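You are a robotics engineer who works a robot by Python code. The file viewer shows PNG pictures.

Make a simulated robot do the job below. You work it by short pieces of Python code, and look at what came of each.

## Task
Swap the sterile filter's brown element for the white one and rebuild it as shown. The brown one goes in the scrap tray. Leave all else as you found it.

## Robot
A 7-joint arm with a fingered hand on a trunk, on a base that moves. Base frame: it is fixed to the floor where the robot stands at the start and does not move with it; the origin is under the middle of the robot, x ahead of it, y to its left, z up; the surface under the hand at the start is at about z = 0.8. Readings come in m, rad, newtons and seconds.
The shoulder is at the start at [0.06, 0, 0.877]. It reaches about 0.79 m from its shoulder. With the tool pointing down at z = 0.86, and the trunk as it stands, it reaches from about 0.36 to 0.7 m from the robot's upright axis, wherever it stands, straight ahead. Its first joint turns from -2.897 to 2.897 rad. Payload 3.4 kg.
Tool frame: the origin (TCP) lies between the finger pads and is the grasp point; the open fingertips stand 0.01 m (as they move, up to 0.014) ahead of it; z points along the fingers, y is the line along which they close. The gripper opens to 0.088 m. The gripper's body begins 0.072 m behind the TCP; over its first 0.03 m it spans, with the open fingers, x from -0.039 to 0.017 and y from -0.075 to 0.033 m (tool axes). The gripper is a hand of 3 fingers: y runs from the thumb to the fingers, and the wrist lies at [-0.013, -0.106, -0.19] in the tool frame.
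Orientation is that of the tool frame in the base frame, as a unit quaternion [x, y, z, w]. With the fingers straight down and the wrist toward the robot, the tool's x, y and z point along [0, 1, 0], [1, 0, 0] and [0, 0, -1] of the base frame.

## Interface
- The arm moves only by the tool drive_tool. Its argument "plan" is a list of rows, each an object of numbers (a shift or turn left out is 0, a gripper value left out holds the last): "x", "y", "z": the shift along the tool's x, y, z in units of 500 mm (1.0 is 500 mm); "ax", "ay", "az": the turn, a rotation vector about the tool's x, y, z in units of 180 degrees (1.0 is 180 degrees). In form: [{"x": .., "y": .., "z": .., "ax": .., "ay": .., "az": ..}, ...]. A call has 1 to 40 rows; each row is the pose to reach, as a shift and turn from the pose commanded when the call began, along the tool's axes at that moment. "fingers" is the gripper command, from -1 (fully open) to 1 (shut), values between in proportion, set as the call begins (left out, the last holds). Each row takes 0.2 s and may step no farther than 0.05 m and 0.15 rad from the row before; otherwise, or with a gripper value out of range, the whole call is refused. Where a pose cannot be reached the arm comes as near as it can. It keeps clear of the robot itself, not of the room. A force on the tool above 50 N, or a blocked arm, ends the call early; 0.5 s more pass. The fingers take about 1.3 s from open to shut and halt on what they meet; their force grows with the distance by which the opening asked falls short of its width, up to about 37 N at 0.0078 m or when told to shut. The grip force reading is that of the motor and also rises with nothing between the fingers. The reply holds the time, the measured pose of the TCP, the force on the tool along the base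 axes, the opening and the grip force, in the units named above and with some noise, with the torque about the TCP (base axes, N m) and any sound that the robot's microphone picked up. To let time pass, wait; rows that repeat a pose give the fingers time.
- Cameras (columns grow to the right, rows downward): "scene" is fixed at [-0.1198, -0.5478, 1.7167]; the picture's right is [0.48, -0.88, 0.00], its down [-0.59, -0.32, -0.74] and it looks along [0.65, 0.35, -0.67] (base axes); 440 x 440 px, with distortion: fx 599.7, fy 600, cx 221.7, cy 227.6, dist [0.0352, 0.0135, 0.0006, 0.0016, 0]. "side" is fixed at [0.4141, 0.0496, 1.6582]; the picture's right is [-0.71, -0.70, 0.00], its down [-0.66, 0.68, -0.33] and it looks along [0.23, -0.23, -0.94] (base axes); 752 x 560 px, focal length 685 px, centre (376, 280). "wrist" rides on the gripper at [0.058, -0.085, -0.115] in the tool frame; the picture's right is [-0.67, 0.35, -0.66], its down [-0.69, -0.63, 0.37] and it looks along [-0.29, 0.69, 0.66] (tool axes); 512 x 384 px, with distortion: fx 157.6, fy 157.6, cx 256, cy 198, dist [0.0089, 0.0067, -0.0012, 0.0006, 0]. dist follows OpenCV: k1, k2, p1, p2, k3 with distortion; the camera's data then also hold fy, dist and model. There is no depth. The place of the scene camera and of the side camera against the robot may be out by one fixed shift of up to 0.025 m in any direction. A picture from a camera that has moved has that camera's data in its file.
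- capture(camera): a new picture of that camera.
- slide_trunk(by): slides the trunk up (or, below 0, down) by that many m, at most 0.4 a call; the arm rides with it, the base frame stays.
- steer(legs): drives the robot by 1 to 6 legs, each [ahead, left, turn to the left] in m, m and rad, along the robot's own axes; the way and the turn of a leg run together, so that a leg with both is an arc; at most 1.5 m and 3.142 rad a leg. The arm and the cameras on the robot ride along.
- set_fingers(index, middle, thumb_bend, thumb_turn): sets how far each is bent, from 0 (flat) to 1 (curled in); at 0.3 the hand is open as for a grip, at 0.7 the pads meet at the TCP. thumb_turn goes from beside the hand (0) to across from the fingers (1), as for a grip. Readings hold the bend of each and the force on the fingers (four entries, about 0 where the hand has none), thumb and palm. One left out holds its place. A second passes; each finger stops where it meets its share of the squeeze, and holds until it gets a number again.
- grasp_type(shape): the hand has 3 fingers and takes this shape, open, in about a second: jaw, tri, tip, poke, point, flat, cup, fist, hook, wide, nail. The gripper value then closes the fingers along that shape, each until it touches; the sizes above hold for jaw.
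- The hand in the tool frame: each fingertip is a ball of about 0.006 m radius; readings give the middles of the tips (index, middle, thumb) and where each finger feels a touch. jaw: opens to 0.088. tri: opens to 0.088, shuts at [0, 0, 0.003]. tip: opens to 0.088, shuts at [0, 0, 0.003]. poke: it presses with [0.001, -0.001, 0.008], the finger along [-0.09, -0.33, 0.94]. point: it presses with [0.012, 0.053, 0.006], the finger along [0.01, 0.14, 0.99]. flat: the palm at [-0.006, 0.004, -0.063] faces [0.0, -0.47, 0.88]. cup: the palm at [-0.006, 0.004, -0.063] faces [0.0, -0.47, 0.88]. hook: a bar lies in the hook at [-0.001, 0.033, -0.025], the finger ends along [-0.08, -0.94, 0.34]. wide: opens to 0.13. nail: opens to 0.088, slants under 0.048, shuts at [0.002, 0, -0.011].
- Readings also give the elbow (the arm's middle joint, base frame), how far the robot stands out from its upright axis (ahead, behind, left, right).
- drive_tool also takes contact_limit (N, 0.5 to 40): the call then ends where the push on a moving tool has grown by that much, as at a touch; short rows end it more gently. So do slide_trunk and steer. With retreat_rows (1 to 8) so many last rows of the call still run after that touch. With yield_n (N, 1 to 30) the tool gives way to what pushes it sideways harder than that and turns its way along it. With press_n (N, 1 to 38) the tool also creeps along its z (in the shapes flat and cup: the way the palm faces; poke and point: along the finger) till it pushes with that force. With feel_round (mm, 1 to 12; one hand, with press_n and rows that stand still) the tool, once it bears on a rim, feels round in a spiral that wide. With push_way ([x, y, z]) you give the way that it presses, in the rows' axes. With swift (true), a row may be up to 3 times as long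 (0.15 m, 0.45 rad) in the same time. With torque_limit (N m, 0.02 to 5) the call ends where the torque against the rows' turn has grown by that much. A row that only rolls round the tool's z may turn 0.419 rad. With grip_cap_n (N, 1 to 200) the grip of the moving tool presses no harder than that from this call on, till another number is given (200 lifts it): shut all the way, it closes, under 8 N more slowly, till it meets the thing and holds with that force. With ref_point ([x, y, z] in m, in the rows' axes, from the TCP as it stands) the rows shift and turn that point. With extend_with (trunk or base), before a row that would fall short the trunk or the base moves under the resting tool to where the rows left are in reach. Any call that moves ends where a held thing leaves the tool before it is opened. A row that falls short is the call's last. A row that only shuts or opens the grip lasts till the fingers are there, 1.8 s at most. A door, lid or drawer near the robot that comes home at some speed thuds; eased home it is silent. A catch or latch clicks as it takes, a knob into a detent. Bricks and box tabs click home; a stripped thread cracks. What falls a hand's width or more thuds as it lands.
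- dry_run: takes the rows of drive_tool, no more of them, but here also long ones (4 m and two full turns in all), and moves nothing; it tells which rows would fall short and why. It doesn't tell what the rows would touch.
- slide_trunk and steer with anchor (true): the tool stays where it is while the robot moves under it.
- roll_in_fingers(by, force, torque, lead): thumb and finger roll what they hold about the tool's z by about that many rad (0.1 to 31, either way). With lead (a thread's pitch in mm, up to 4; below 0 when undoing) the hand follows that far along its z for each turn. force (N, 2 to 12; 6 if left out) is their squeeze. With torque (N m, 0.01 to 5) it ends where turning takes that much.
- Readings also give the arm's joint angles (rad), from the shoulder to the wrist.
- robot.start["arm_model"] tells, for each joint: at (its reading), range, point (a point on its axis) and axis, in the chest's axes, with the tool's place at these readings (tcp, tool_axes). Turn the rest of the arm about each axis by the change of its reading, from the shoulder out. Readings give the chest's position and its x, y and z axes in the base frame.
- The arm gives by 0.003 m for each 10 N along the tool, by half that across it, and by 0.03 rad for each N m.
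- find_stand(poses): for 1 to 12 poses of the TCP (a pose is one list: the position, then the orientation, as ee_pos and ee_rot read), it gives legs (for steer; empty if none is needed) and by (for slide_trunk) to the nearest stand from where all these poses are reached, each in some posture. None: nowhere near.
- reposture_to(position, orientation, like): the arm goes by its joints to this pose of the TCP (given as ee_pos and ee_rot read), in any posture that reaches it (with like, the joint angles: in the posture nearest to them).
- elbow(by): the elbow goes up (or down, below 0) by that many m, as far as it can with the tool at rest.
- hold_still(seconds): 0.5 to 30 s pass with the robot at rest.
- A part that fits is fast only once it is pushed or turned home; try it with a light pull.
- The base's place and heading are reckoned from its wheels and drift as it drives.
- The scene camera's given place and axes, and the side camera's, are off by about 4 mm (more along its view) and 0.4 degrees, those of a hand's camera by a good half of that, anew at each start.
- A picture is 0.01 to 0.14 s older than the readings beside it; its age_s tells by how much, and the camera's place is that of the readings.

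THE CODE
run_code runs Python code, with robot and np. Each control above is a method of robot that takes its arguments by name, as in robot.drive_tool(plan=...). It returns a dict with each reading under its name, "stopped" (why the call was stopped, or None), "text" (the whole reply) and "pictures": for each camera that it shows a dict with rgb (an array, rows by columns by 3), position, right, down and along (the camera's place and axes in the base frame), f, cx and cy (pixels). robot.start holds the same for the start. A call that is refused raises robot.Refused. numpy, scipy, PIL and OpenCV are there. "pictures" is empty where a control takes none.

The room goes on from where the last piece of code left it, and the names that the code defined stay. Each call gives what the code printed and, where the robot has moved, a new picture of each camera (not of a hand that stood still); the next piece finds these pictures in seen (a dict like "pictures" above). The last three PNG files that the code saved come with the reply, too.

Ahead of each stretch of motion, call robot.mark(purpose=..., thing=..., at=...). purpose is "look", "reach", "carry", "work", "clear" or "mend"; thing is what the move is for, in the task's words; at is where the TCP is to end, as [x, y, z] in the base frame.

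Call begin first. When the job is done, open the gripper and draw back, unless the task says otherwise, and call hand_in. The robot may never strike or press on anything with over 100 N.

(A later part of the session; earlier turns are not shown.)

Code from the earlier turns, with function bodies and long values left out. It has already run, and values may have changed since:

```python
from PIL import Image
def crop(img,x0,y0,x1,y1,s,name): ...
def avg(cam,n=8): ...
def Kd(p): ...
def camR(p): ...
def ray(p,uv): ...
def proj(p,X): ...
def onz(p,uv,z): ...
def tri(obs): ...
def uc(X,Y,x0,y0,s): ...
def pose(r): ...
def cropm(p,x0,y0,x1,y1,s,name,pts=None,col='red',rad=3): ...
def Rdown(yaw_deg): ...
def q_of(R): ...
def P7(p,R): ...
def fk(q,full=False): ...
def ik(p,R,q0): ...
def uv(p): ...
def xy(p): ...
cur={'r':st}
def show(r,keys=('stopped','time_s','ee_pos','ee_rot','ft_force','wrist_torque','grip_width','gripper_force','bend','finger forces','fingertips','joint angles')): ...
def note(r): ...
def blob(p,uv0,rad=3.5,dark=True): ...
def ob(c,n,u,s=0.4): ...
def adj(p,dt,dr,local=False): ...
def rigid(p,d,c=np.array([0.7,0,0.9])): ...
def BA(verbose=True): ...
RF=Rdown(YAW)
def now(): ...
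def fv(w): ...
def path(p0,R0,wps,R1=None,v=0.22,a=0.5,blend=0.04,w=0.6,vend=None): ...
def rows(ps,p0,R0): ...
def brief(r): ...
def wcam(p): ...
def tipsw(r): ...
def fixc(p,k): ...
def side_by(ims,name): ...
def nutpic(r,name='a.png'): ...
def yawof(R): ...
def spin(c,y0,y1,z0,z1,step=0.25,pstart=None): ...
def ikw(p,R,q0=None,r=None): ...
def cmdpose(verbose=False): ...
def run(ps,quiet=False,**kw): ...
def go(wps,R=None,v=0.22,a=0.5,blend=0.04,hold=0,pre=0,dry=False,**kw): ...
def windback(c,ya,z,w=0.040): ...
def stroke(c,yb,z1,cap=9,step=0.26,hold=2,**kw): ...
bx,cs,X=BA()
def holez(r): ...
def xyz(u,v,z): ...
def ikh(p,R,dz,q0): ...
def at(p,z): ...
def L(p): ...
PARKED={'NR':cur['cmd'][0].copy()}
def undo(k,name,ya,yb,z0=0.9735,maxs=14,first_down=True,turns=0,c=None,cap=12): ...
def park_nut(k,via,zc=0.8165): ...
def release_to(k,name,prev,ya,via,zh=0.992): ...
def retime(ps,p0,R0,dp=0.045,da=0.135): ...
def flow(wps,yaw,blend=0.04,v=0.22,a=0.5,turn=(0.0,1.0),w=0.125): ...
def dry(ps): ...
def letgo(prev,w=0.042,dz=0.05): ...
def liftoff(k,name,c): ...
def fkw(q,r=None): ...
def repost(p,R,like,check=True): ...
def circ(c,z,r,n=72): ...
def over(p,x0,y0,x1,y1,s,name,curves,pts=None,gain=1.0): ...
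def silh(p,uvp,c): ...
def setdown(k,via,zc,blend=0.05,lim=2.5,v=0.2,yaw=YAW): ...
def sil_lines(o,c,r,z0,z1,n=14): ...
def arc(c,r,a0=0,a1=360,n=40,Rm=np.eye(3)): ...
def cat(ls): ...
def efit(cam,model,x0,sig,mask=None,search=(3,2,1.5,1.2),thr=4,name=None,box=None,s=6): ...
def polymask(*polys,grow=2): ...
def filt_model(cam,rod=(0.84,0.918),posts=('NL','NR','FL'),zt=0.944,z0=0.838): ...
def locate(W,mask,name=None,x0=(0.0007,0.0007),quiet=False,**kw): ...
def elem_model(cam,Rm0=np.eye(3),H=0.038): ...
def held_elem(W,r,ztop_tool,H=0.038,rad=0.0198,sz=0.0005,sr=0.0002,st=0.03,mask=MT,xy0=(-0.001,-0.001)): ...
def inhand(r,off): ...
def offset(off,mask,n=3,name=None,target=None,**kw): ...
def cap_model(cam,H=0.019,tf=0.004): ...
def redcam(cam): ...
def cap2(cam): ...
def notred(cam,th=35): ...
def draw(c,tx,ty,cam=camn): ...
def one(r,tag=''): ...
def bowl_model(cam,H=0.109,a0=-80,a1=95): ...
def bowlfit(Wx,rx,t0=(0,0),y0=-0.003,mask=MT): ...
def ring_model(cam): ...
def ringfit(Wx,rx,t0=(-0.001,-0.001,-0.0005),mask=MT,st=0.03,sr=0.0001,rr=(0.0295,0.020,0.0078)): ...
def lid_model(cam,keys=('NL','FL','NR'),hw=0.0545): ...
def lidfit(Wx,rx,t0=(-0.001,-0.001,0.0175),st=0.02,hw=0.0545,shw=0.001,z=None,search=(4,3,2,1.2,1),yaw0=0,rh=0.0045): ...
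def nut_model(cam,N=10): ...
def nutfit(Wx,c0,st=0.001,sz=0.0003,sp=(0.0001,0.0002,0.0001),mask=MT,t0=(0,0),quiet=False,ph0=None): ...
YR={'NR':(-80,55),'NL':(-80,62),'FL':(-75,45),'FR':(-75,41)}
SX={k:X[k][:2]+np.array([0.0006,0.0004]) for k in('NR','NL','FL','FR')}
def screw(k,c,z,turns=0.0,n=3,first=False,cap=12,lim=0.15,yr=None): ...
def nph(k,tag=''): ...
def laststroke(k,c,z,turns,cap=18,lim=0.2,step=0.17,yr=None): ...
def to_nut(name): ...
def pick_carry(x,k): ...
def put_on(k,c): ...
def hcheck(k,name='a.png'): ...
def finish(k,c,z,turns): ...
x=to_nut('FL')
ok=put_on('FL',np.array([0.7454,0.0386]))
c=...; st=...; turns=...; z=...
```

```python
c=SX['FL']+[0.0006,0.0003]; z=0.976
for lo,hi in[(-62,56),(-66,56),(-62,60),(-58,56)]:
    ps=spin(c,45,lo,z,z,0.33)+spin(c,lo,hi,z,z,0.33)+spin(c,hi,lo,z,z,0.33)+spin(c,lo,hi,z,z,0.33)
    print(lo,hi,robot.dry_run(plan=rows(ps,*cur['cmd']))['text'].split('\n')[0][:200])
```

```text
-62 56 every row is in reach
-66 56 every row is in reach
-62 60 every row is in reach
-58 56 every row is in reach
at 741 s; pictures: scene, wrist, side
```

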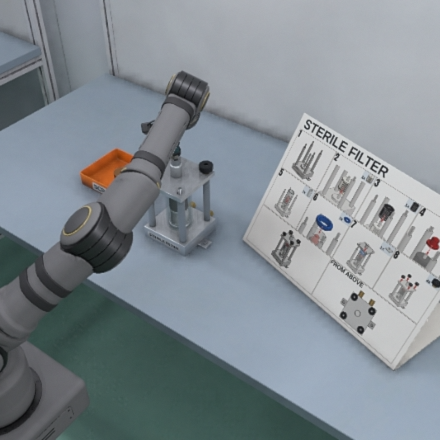

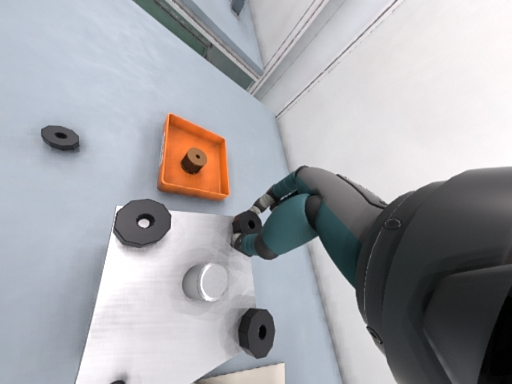

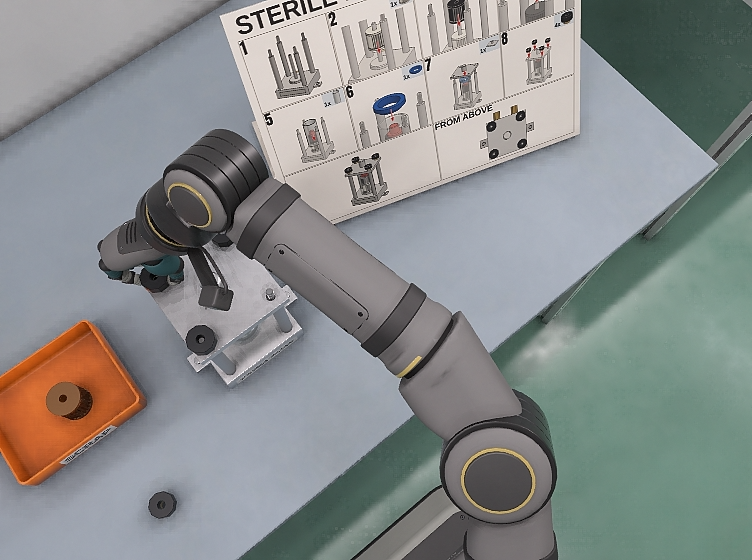

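```python
YR['FL']=(-63,54)
robot.mark(purpose='work',thing='thumb nut',at=L(at(SX['FL'],0.9735)))
turns=0.0; z=0.9758
for i in range(4):
    st,c,z,turns=screw('FL',c,z,turns,n=1,first=(i==0)); print(st,cur['r']['joint angles'],cur['r']['elbow'])
    if st!='more' or 'short' in cur['r']['text']: print(cur['r']['text']); break
hcheck('FL')
```

```text
top [0.7459 0.038  0.9795] turns 0.30  t 743.7 p [0.7476 0.0377 0.9755] yaw -62.9 F [2.2, -1.0, 2.3] Tz 0.06 w 0.0224 ff [11.8, 0.1, 0.1, 0.0, 10.3, 0.0] touch [[-0.0003, 0.014, 0.0037], None, [0.002, -0.0139, 0.0034]]  []
more [-2.833, -0.782, -2.042, 0.981, -1.333, 1.641, 1.449] [0.3998, 0.0218, 1.0988]
top [0.7467 0.0386 0.979 ] turns 0.63  t 751.1 p [0.7472 0.0381 0.9747] yaw -63.3 F [5.1, -1.6, 1.1] Tz 0.06 w 0.0241 ff [13.4, 0.0, 0.0, 0.0, 10.2, 0.0] touch [[0.0008, 0.0139, 0.0034], None, [0.0001, -0.0134, 0.0012]]  []
more [-2.838, -0.766, -2.07, 0.991, -1.311, 1.628, 1.459] [0.3998, 0.026, 1.1044]
top [0.7456 0.0381 0.9802] turns 0.95  t 758.8 p [0.7464 0.0385 0.9738] yaw -62.7 F [3.0, -0.3, 1.1] Tz 0.02 w 0.0226 ff [12.3, 0.0, 0.0, 0.0, 9.9, 0.0] touch [[0.0012, 0.0132, 0.0038], None, [-0.0004, -0.0154, 0.0011]]  []
more [-2.843, -0.752, -2.096, 0.997, -1.288, 1.614, 1.449] [0.3949, 0.0283, 1.1035]
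top [0.7451 0.037  0.9803] turns 1.27  t 765.5 p [0.7462 0.0378 0.9742] yaw -62.8 F [-0.6, -0.6, 0.5] Tz 0.02 w 0.0253 ff [4.4, 0.1, 0.0, 0.1, 4.1, 0.0] touch [[0.0007, 0.0149, 0.0032], None, [0.0, -0.0132, 0.0018]]  []
more [-2.833, -0.766, -2.066, 0.998, -1.312, 1.623, 1.454] [0.3961, 0.0237, 1.1023]
at 766 s; pictures: scene, wrist, side, a.png
```

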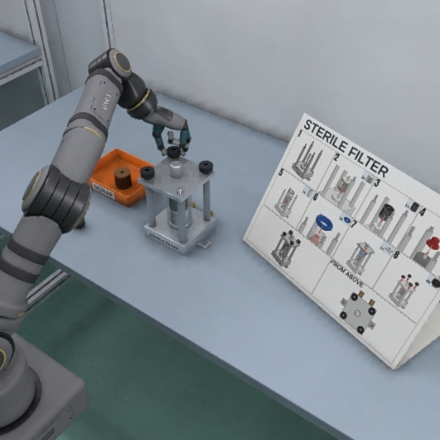

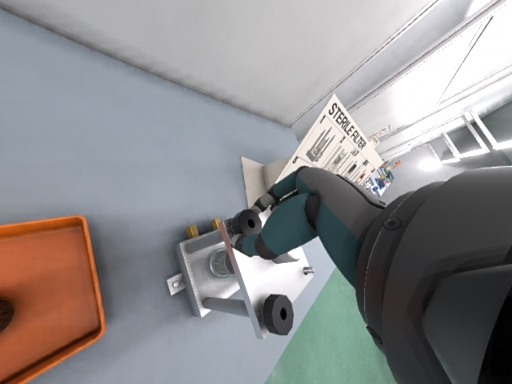

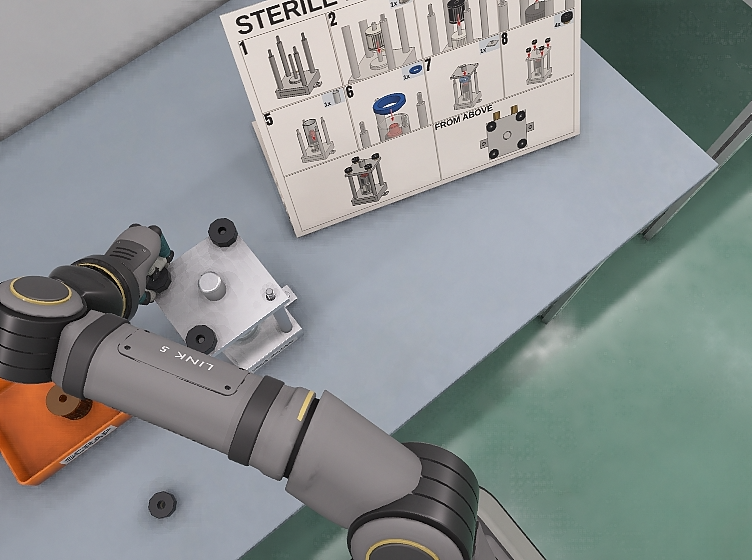

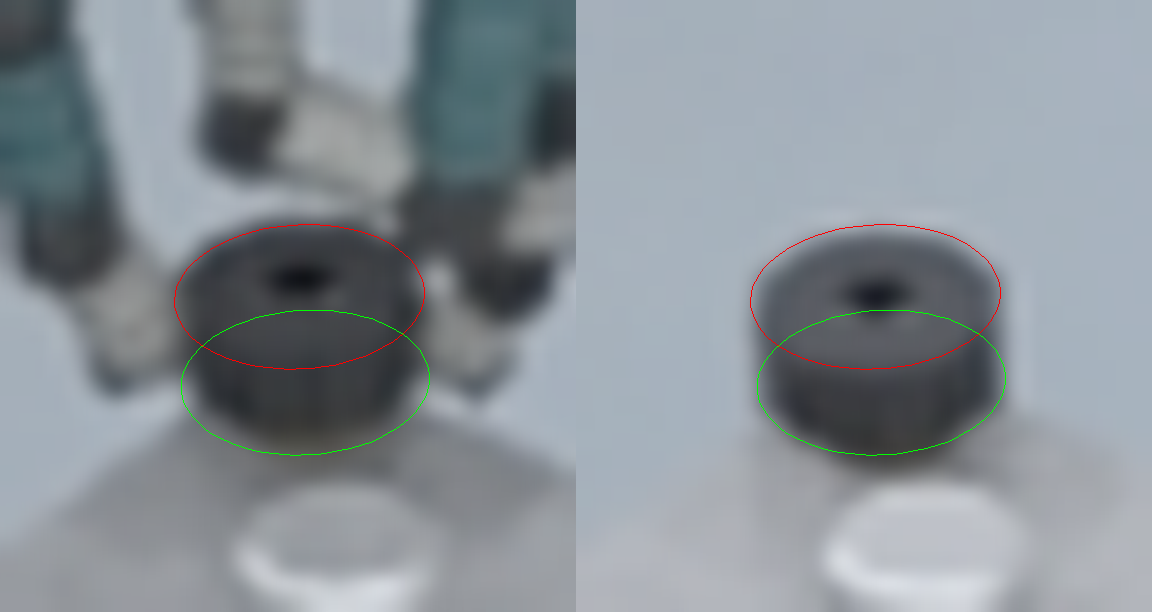

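```python
st,c,z,turns=screw('FL',c,z+0.0006,turns,n=5)
for i in range(3):
    if st!='more': break
    st,z,turns=laststroke('FL',c,max(z,0.9735),turns,cap=20,lim=0.25,step=0.17)
print(st,turns,cur['r']['joint angles']); hcheck('FL','b.png')
```

```text
top [0.7451 0.0375 0.9788] turns 1.60  t 772.4 p [0.7454 0.038  0.9752] yaw -62.8 F [2.1, -0.2, 1.0] Tz 0.01 w 0.0229 ff [11.2, 0.1, 0.0, 0.0, 10.6, 0.0] touch [[-0.0002, 0.0133, 0.0036], None, [-0.0013, -0.0144, 0.0022]]  []
top [0.7448 0.0383 0.9803] turns 1.92  t 779.4 p [0.7465 0.0383 0.9746] yaw -62.9 F [1.3, -0.4, 0.3] Tz -0.02 w 0.0251 ff [5.7, 0.0, 0.0, 0.0, 4.6, 0.1] touch [[0.0015, 0.0139, 0.0027], None, [0.0008, -0.0147, 0.002]]  []
top [0.7462 0.0388 0.9774] turns 2.25  t 786.0 p [0.7468 0.0381 0.9743] yaw -62.8 F [-0.2, -2.9, 0.2] Tz 0.0 w 0.0212 ff [12.0, 0.1, 0.0, 0.0, 10.5, 0.0] touch [[0.0, 0.0143, 0.0047], None, [0.0022, -0.0161, 0.0021]]  []
top [0.7461 0.0389 0.9768] turns 2.57  t 793.0 p [0.747  0.0385 0.9742] yaw -62.7 F [2.2, -0.7, 1.2] Tz 0.02 w 0.0214 ff [12.0, 0.0, 0.0, 0.0, 11.0, 0.0] touch [[-0.0004, 0.0139, 0.0032], None, [-0.0005, -0.0153, 0.0029]]  []
top [0.7459 0.0387 0.9763] turns 2.90  t 800.1 p [0.7463 0.0371 0.9724] yaw -63.0 F [-0.9, -0.5, 0.3] Tz 0.02 w 0.0237 ff [12.0, 0.0, 0.0, 0.0, 11.3, 0.1] touch [[0.0004, 0.0142, 0.0034], None, [0.0005, -0.0141, 0.0016]]  []
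open nut phase 24.2 [0.7445 0.0376]
turns 3.22 (116.6 deg)  t 808.9 p [0.7451 0.0376 0.9736] yaw -62.6 F [-1.2, 1.1, -0.2] Tz 0.06 w 0.0221 ff [16.8, 0.1, 0.0, 0.0, 18.2, 0.0] touch [[0.0004, 0.0149, 0.0033], None, [0.0007, -0.014, 0.0018]]  []
None cmd yaw -63.0
end nut phase 17.6 [0.7456 0.0415]
open nut phase 22.5 [0.7445 0.0381]
turns 3.35 (47.8 deg)  t 816.1 p [0.7463 0.038  0.9729] yaw 6.2 F [1.6, 0.5, 0.3] Tz 0.24 w 0.022 ff [21.6, 0.0, 0.1, 0.0, 19.9, 0.0] touch [[0.0035, 0.0139, 0.0035], None, [-0.0023, -0.0145, 0.0021]] stopped in row 12: the torque grew by the amount asked; the commanded  []
stopped in row 12: the torque grew by the amount asked; the commanded pose is now the measured one cmd yaw 6.1
end nut phase 0.6 [0.7458 0.0377]
stop 3.3540178090594006 [-2.281, -0.86, -1.604, 1.3, -1.047, 1.096, 0.286]
at 816 s; pictures: scene, wrist, side, a.png, b.png
```

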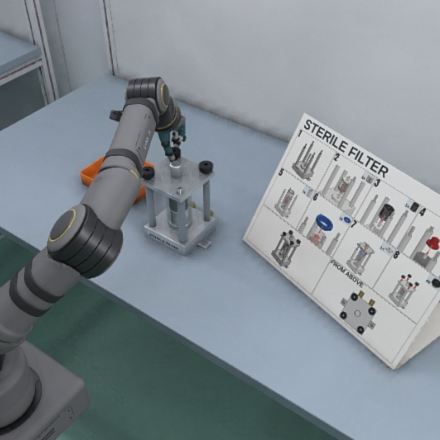

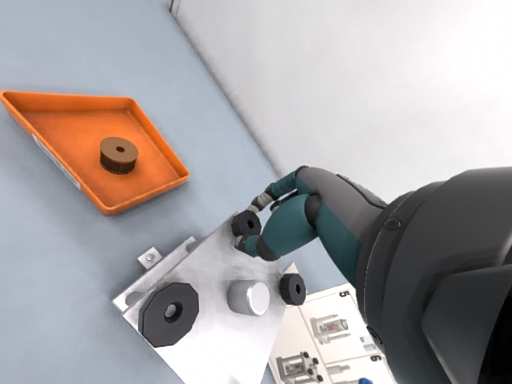

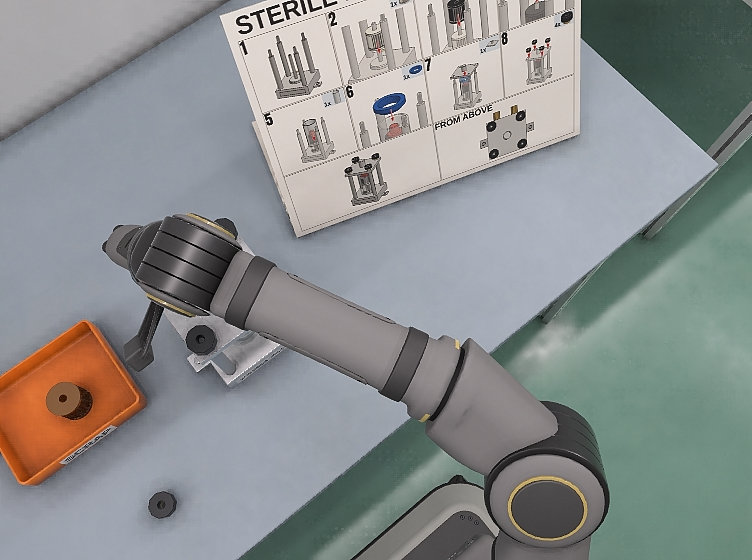

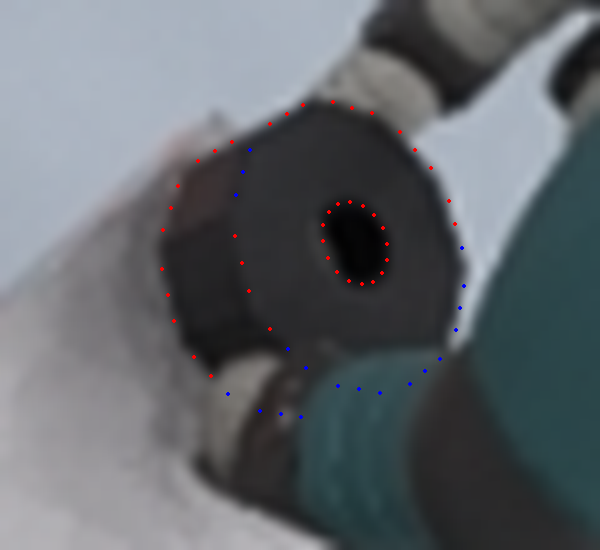

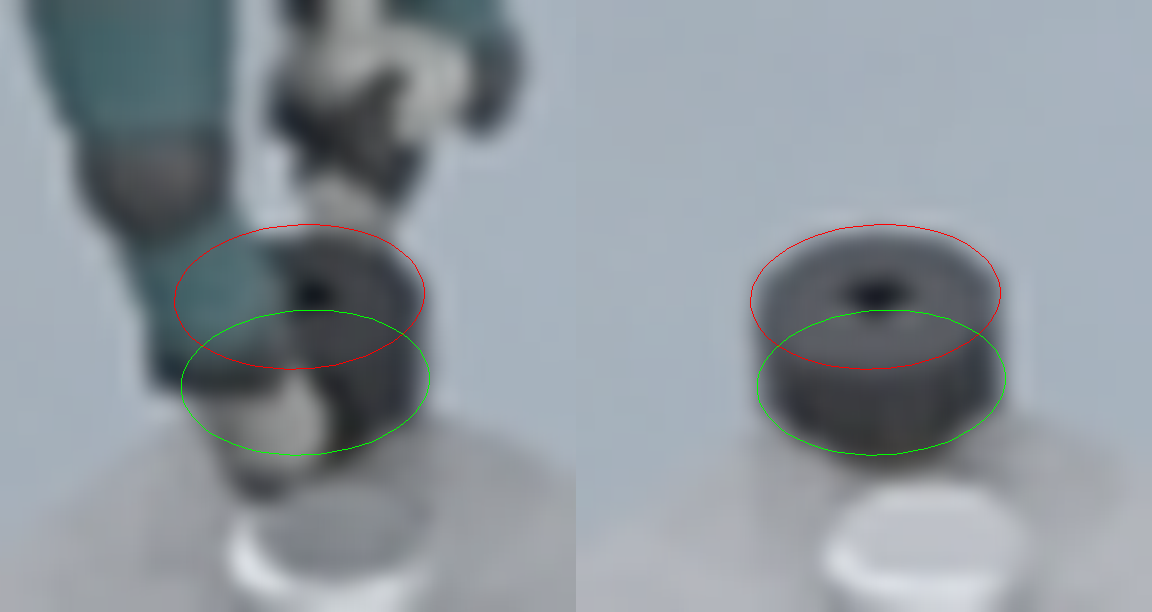

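```python
p0,R0=cur['cmd']; gn=at(PARKED['NL']+[-0.0008,0.0,0],0.8148); t=at(SX['NR'],0.976)
base=[(at(p0,1.014),R0),(at(gn+[0.012,0,0],1.014),RF),(at(gn,0.91),RF),(gn,RF),(at(gn,0.91),RF),(at(gn,1.018),Rdown(5)),(at(t,1.018),Rdown(55)),(t,Rdown(55))]
for lo in(-80,-70,-60):
    ps=base+[(t,Rdown(-10)),(t,Rdown(lo)),(t,Rdown(-10)),(t,Rdown(55))]
    try: print(lo,robot.dry_run(plan=rows(ps,p0,R0))['text'][:400])
    except robot.Refused as e: print(e)
```

```text
-80 every row is in reach
fingertips at the last pose, as now bent (base frame): [[0.658, -0.02, 0.973], [0.656, -0.041, 1.025], [0.644, -0.051, 0.974]]
-70 every row is in reach
fingertips at the last pose, as now bent (base frame): [[0.658, -0.02, 0.973], [0.656, -0.041, 1.025], [0.644, -0.051, 0.974]]
-60 every row is in reach
fingertips at the last pose, as now bent (base frame): [[0.658, -0.02, 0.973], [0.656, -0.041, 1.025], [0.644, -0.051, 0.974]]
at 816 s; pictures: scene, wrist, side
```

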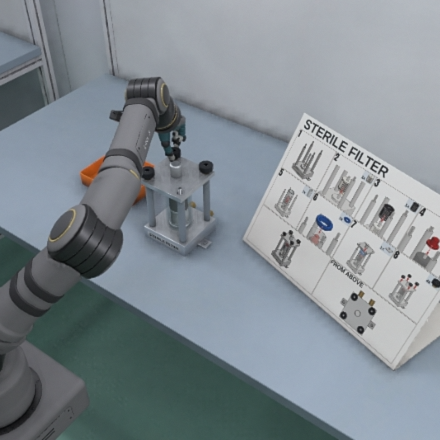

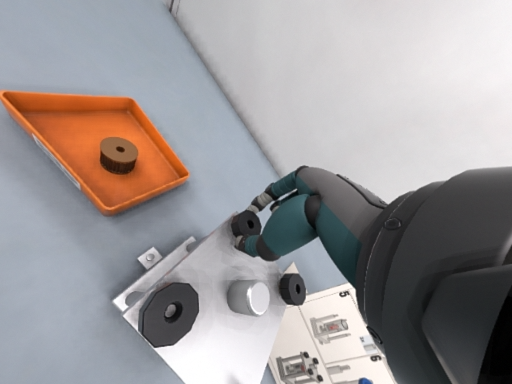

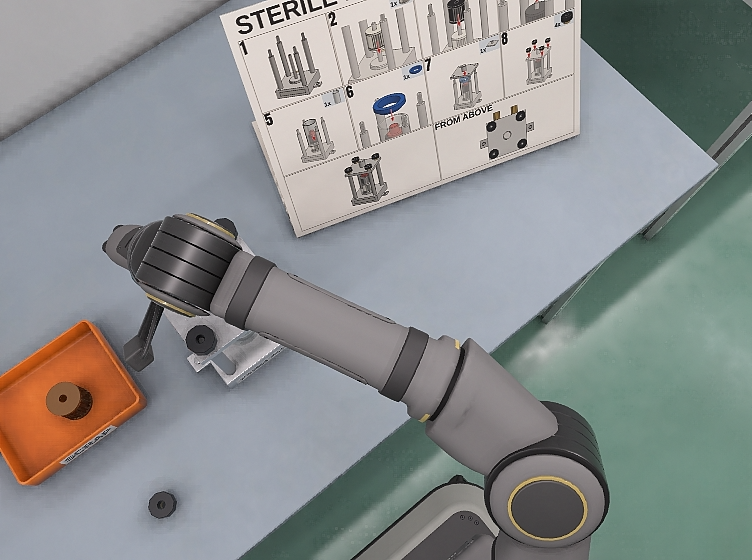

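```python
x=to_nut('NL'); print(cur['r']['elbow'])
aim=None
if x is not None and abs(x[0]-PARKED['NL'][0])<0.005 and abs(x[1]-PARKED['NL'][1])<0.005:
    aim=pick_carry(x,'NR'); print(cur['r']['elbow'],[l for l in cur['r']['text'].split('\n') if 'allow' in l])
```

```text
open t 817.5 p [0.7461 0.0384 0.9738] yaw 6.0 F [0.47, 0.66, -0.07] Tz 0.01 w 0.0426 ff [0.0, 0.0, 0.0, 0.0, 0.0, 0.1] touch None  []
[0.747 0.038 0.981] 6 [0.745 0.04  1.004] 6 [0.724 0.068 1.014] 4 [0.699 0.1   1.014] 2 [0.674 0.133 1.014] -1 [0.648 0.166 1.014] -3 [0.624 0.196 1.003] -5 [0.611 0.208 0.967] -7 [0.606 0.208 0.926] -7 [0.604 0.208 0.885] -7 [0.604 0.208 0.847] -7 [0.604 0.208 0.823] -7 [0.604 0.208 0.815] -7 13 rows: every row is in reach
reach t 821.5 p [0.6046 0.2081 0.8165] yaw -7.0 F [0.0, -0.1, 0.1] Tz 0.0 w 0.0424 ff [0.1, 0.0, 0.1, 0.0, 0.1, 0.0] touch None  []
[-2.461, -0.314, -1.82, 2.183, -1.251, 0.658, 1.51]
nut [0.6032 0.2075 0.8185 0.     0.     0.1006 0.014  0.0041 0.012 ] ph 5.8 sd [0.0002 0.0002 0.0003 0.001  0.001 ] res 0.10 43
tool [-0.0008 -0.0013 -0.002 ]
[0.2949, 0.0337, 1.173]
grip t 823.7 p [0.6044 0.208  0.816 ] yaw -7.0 F [0.15, -0.11, -0.09] Tz -0.04 w 0.0214 ff [11.5, 0.1, 0.0, 0.1, 11.5, 0.1] touch [[0.0014, 0.0129, 0.0042], None, [-0.0012, -0.015, 0.0032]]  []
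nut [ 0.602   0.2071  0.8186  0.0269 -0.0058  0.1383  0.0141  0.0041  0.012 ] ph 7.9 sd [0.0002 0.0002 0.0003 0.0165 0.0219] res 0.07 38
tool [-0.0012 -0.0023 -0.0026]
[0.604 0.207 0.822] -7 [0.604 0.207 0.845] -7 [0.604 0.207 0.879] -7 [0.604 0.207 0.915] -7 [0.606 0.207 0.951] -6 [0.608 0.206 0.986] 1 [0.613 0.186 1.014] 8 [0.62  0.151 1.018] 16 [0.626 0.116 1.018] 24 [0.632 0.081 1.018] 31 [0.638 0.045 1.018] 39 [0.645 0.01  1.018] 46 [ 0.651 -0.024  1.016] 54 [ 0.652 -0.033  0.998] 55 [ 0.652 -0.033  0.99 ] 55 15 rows: every row is in reach
every row is in reach
fingertips at the last pose, as now bent (base frame): [[0.656, -0.049, 0.973], [0.645, -0.033, 1.025], [0.649, -0.015, 0.974]]
carry t 828.0 p [ 0.652  -0.0344  0.9901] yaw 54.8 F [-0.3, 0.1, 0.3] Tz -0.03 w 0.0214 ff [11.7, 0.0, 0.1, 0.1, 11.6, 0.0] touch [[0.001, 0.0127, 0.0042], None, [0.0005, -0.0149, 0.003]]  []
[-2.058, -1.196, -1.19, 1.216, -0.871, 1.559, -0.703] [ 0.6524 -0.0335  0.9905]
nut [ 0.65   -0.0336  0.9927  0.0102  0.0311  0.5857  0.014   0.0041  0.012 ] ph 33.6 sd [0.0003 0.0002 0.0003 0.0232 0.0136] res 0.08 38
tool [ 0.0021 -0.0005 -0.0026]
err mm [ 2.2 -1.3] aim [ 0.6542 -0.0357]
[0.3232, -0.1353, 1.0329] ["joints allow a turn about the tool's z of: [2.967, -0.524]"]
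at 828 s; pictures: scene, wrist, side, a.png
```

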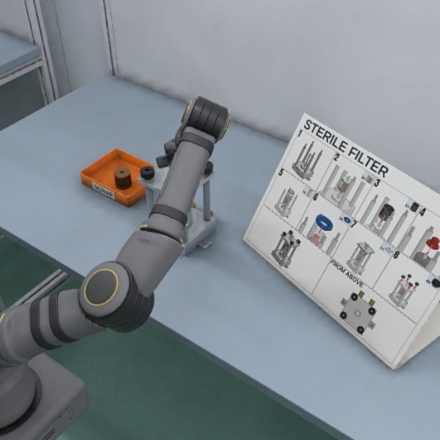

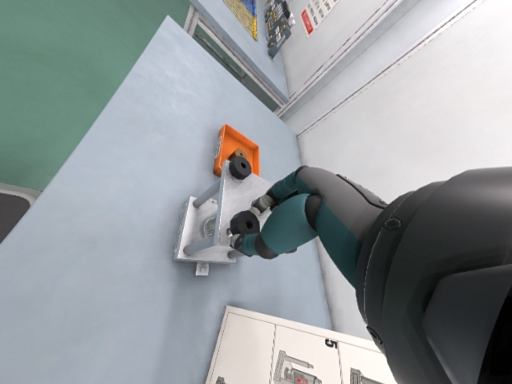

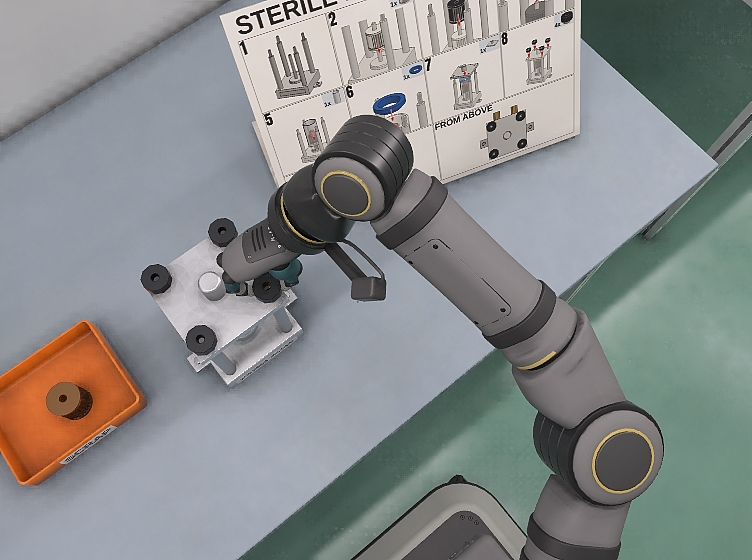

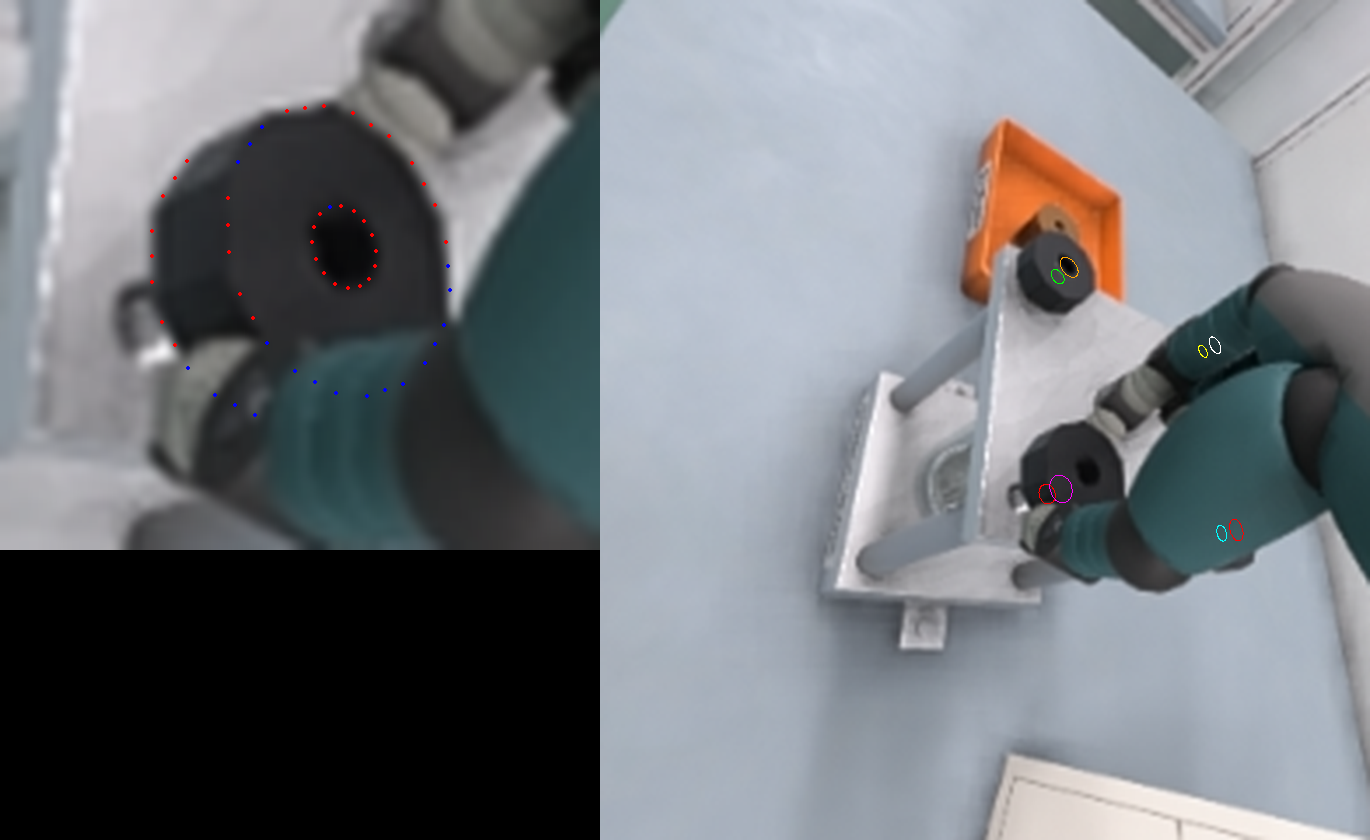

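```python
ok=put_on('NR',np.array([0.6533,-0.0344]))
if ok:
    c=SX['NR']+[0.0005,0.0]; z=min(cur['cmd'][0][2],0.978)-0.0004; lo,hi=YR['NR']
    if dry(spin(c,hi,lo,z,z,0.33)+spin(c,lo,hi,z,z,0.33)+spin(c,hi,lo,z,z,0.33)):
        robot.mark(purpose='work',thing='thumb nut',at=L(at(SX['NR'],0.9737))); turns=0.0
        for i in range(4):
            st,c,z,turns=screw('NR',c,z,turns,n=1,first=(i==0)); print(st,cur['r']['joint angles'],cur['r']['elbow'])
            if st!='more' or 'short' in cur['r']['text']: print(cur['r']['text']); break
hcheck('NR')
```

```text
on t 830.3 p [ 0.6529 -0.0356  0.9776] yaw 54.7 F [1.4, -1.1, 0.2] Tz 0.02 w 0.0209 ff [12.3, 0.0, 0.0, 0.0, 11.8, 0.0] touch [[0.0013, 0.0138, 0.0044], None, [-0.0007, -0.0147, 0.0028]] stopped in row 8: the force on the tool changed by as much as was aske []
[ 0.6529 -0.0346  0.978 ]
27 rows: every row is in reach
top [ 0.6525 -0.0357  0.981 ] turns 0.38  t 833.4 p [ 0.6517 -0.0355  0.976 ] yaw -80.1 F [0.9, -2.5, 3.8] Tz 0.02 w 0.0204 ff [13.8, 0.0, 0.0, 0.0, 11.2, 0.1] touch [[0.0013, 0.014, 0.0042], None, [0.0016, -0.014, 0.0027]]  []
more [-2.36, -0.508, -1.911, 1.424, -1.117, 1.625, 1.696] [0.3206, -0.0123, 1.1465]
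top [ 0.6519 -0.0357  0.981 ] turns 0.75  t 840.9 p [ 0.6531 -0.0344  0.9756] yaw -80.2 F [3.1, -2.0, 1.2] Tz 0.06 w 0.0263 ff [12.2, 0.0, 0.0, 0.0, 9.3, 0.0] touch [[-0.0014, 0.0147, 0.0031], None, [-0.0001, -0.0135, 0.0026]]  []
more [-2.374, -0.497, -1.936, 1.424, -1.107, 1.614, 1.695] [0.3212, -0.0101, 1.1472]
top [ 0.6515 -0.036   0.9811] turns 1.13  t 848.3 p [ 0.6529 -0.0349  0.9775] yaw -80.0 F [0.0, -3.2, 0.0] Tz 0.05 w 0.0263 ff [11.5, 0.1, 0.1, 0.0, 9.3, 0.1] touch [[0.0009, 0.0154, 0.0029], None, [0.0002, -0.0154, 0.0019]]  []
more [-2.379, -0.48, -1.958, 1.429, -1.087, 1.597, 1.689] [0.3161, -0.0039, 1.1488]
top [ 0.651  -0.0361  0.9807] turns 1.50  t 855.7 p [ 0.6531 -0.0346  0.9759] yaw -79.9 F [0.7, -1.4, -0.1] Tz 0.03 w 0.0255 ff [11.3, 0.0, 0.1, 0.1, 9.9, 0.0] touch [[0.0003, 0.0144, 0.0033], None, [-0.0002, -0.0143, 0.0024]]  []
more [-2.389, -0.469, -1.981, 1.428, -1.072, 1.585, 1.681] [0.3195, -0.004, 1.1519]
at 856 s; pictures: scene, wrist, side, a.png
```

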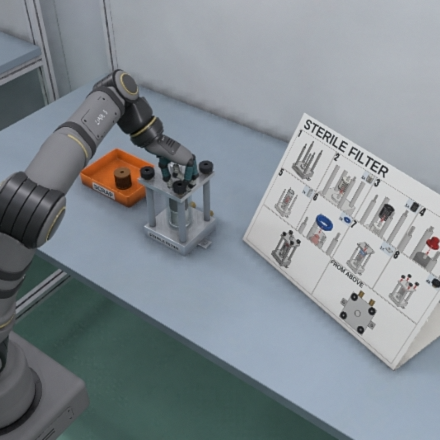

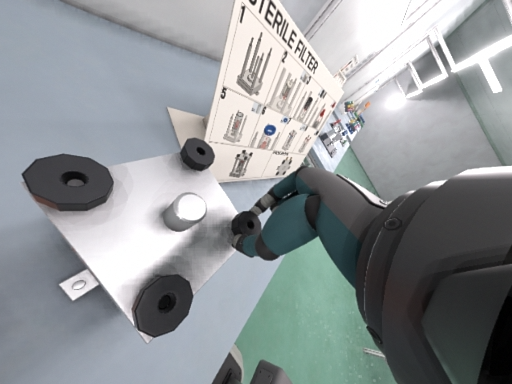

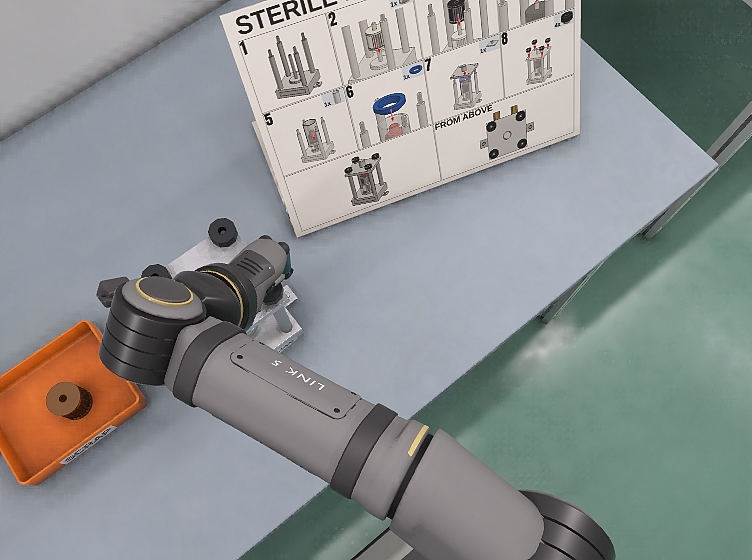

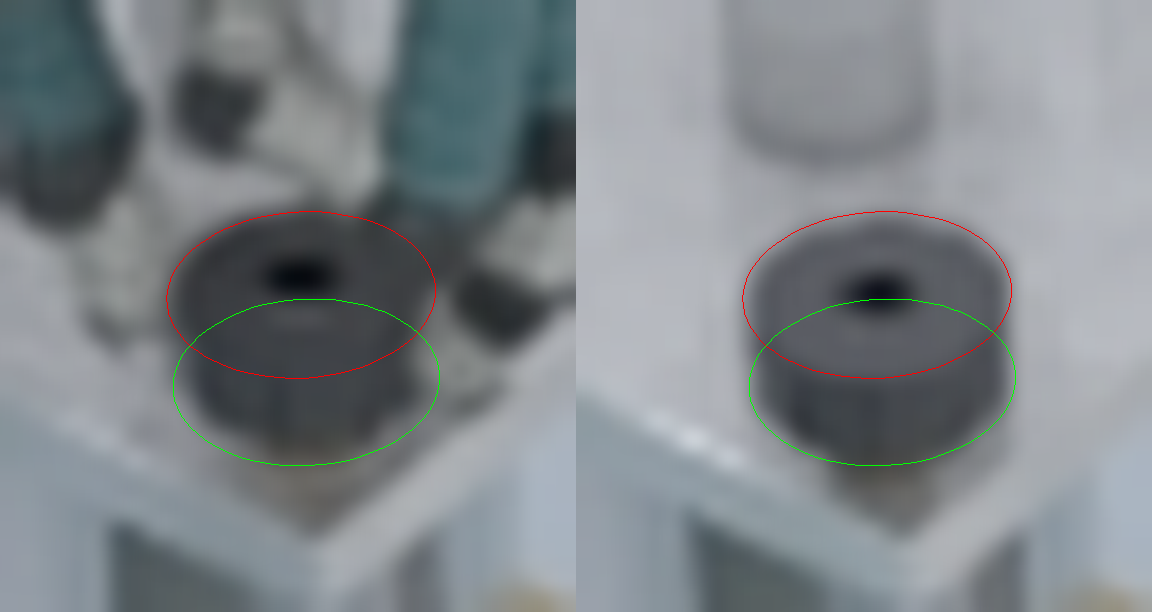

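```python
st,c,z,turns=screw('NR',c,z,turns,n=4)
for i in range(3):
    if st!='more': break
    st,z,turns=laststroke('NR',c,max(z-0.0004,0.9735),turns,cap=20,lim=0.27,step=0.17)
print(st,turns,cur['r']['joint angles']); hcheck('NR','b.png')
```

```text
top [ 0.6519 -0.0339  0.9787] turns 1.88  t 862.9 p [ 0.6529 -0.035   0.9759] yaw -79.9 F [1.4, -2.9, 0.9] Tz 0.05 w 0.0221 ff [12.4, 0.0, 0.0, 0.1, 9.6, 0.0] touch [[-0.0001, 0.0141, 0.0039], None, [0.0001, -0.0145, 0.0009]]  []
top [ 0.6524 -0.0344  0.9779] turns 2.25  t 870.4 p [ 0.6526 -0.0352  0.9746] yaw -79.9 F [-0.6, -1.0, -0.8] Tz 0.02 w 0.0238 ff [6.6, 0.0, 0.0, 0.0, 4.8, 0.0] touch [[0.0004, 0.0149, 0.0039], None, [0.0007, -0.0141, 0.0019]]  []
top [ 0.6515 -0.0351  0.98  ] turns 2.63  t 878.1 p [ 0.6532 -0.0353  0.9755] yaw -80.2 F [1.2, -2.7, 2.6] Tz 0.02 w 0.0223 ff [13.3, 0.0, 0.1, 0.1, 10.4, 0.1] touch [[0.0007, 0.0141, 0.0044], None, [-0.0011, -0.0152, 0.0015]]  []
top [ 0.6524 -0.035   0.9778] turns 3.00  t 885.5 p [ 0.653  -0.0353  0.975 ] yaw -79.9 F [1.7, -0.6, -0.1] Tz 0.02 w 0.0229 ff [11.9, 0.0, 0.0, 0.0, 10.9, 0.0] touch [[-0.0011, 0.0142, 0.0038], None, [-0.0006, -0.0151, 0.0024]]  []
open nut phase 14.1 [ 0.652  -0.0354]
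turns 3.33 (120.3 deg)  t 895.0 p [ 0.6523 -0.0352  0.9733] yaw -65.3 F [-2.6, -1.7, 1.0] Tz 0.26 w 0.0206 ff [19.6, 0.1, 0.1, 0.0, 19.5, 0.1] touch [[0.0002, 0.0138, 0.0031], None, [-0.0007, -0.014, 0.0022]] stopped in row 20: the torque grew by the amount asked; the commanded  []
stopped in row 20: the torque grew by the amount asked; the commanded pose is now the measured one cmd yaw -65.6
end nut phase 33.4 [ 0.6526 -0.0339]
stop 3.334640978801119 [-2.251, -0.33, -1.97, 1.56, -0.951, 1.326, 1.44]
at 895 s; pictures: scene, wrist, side, a.png, b.png
```

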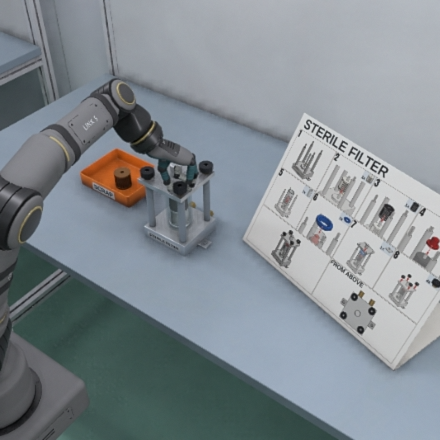

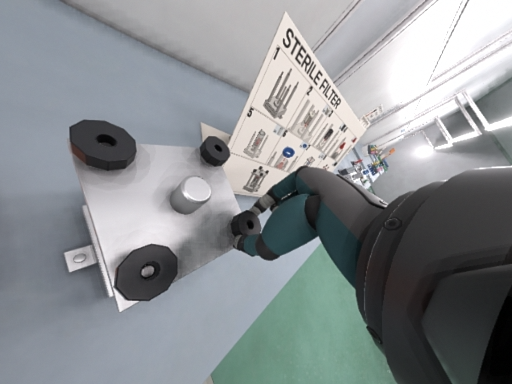

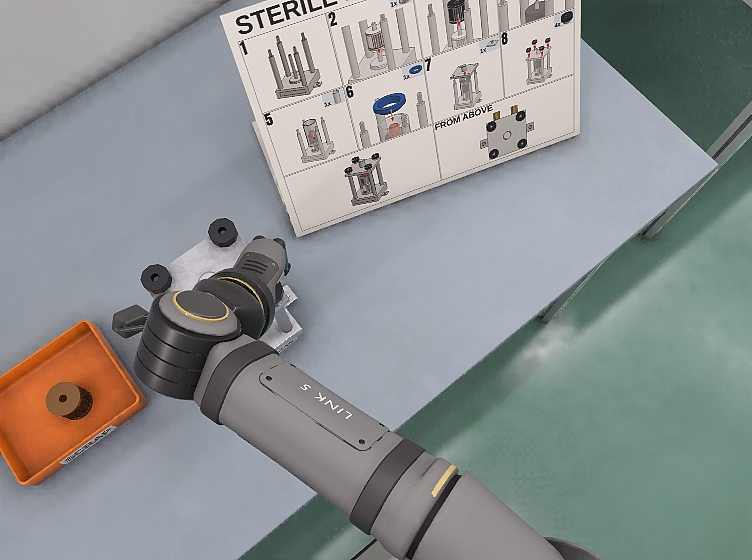

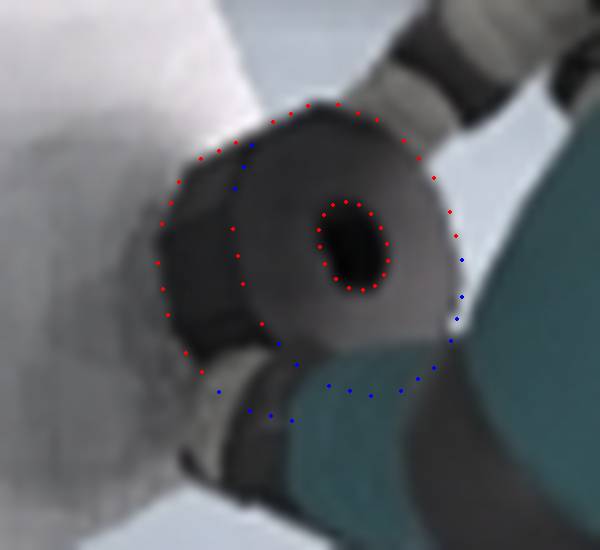

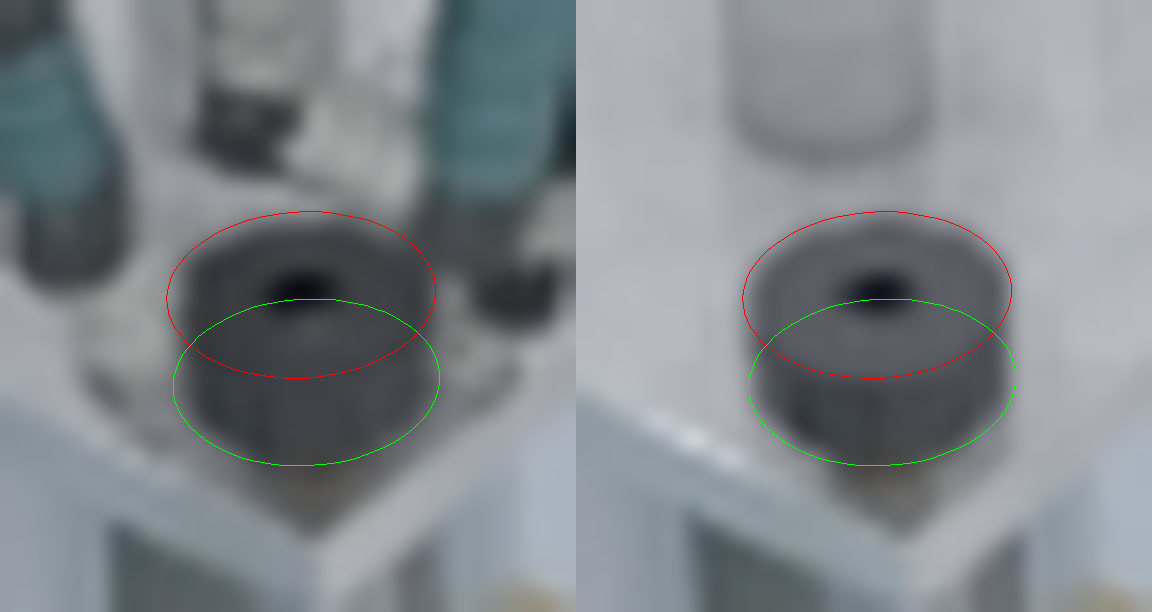

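```python
p0,R0=cur['cmd']; end=xyz(0.53,-0.04,1.05)
robot.mark(purpose='clear',thing='sterile filter',at=L(end))
r=run([(p0,R0)],fingers=fv(0.045),quiet=True); one(r,'open')
ps=flow([at(p0,1.03),end],-25,blend=0.03,v=0.2,a=0.4,turn=(0.2,1.0))
if r['grip_width']>0.036 and dry(ps):
    r=run(ps,fingers=-1,quiet=True); one(r,'back')
C=avg('scene',16); S=avg('side',12); W=avg('wrist',4)
side_by([cropm(C,70,130,240,270,5,None),cropm(cs['C'],70,130,240,270,5,None)],'a.png')
side_by([cropm(S,0,200,320,500,2.6,None),cropm(cs['S'],0,200,320,500,2.6,None)],'b.png')
side_by([Image.fromarray(C['rgb']).resize((800,800),Image.LANCZOS),Image.fromarray(robot.start['pictures']['scene']['rgb']).resize((800,800),Image.LANCZOS)],'c.png')
```

```text
open t 896.5 p [ 0.6534 -0.0354  0.9744] yaw -65.7 F [-0.58, -0.37, 0.54] Tz 0.0 w 0.0442 ff [0.1, 0.0, 0.1, 0.0, 0.1, 0.1] touch None  []
9 rows: every row is in reach
back t 898.9 p [ 0.5208 -0.1035  1.0487] yaw -24.9 F [-0.3, 0.1, -0.1] Tz 0.0 w 0.0881 ff [0.0, 0.0, 0.1, 0.0, 0.0, 0.1] touch None  []
at 899 s; pictures: scene, wrist, side, a.png, b.png, c.png
```

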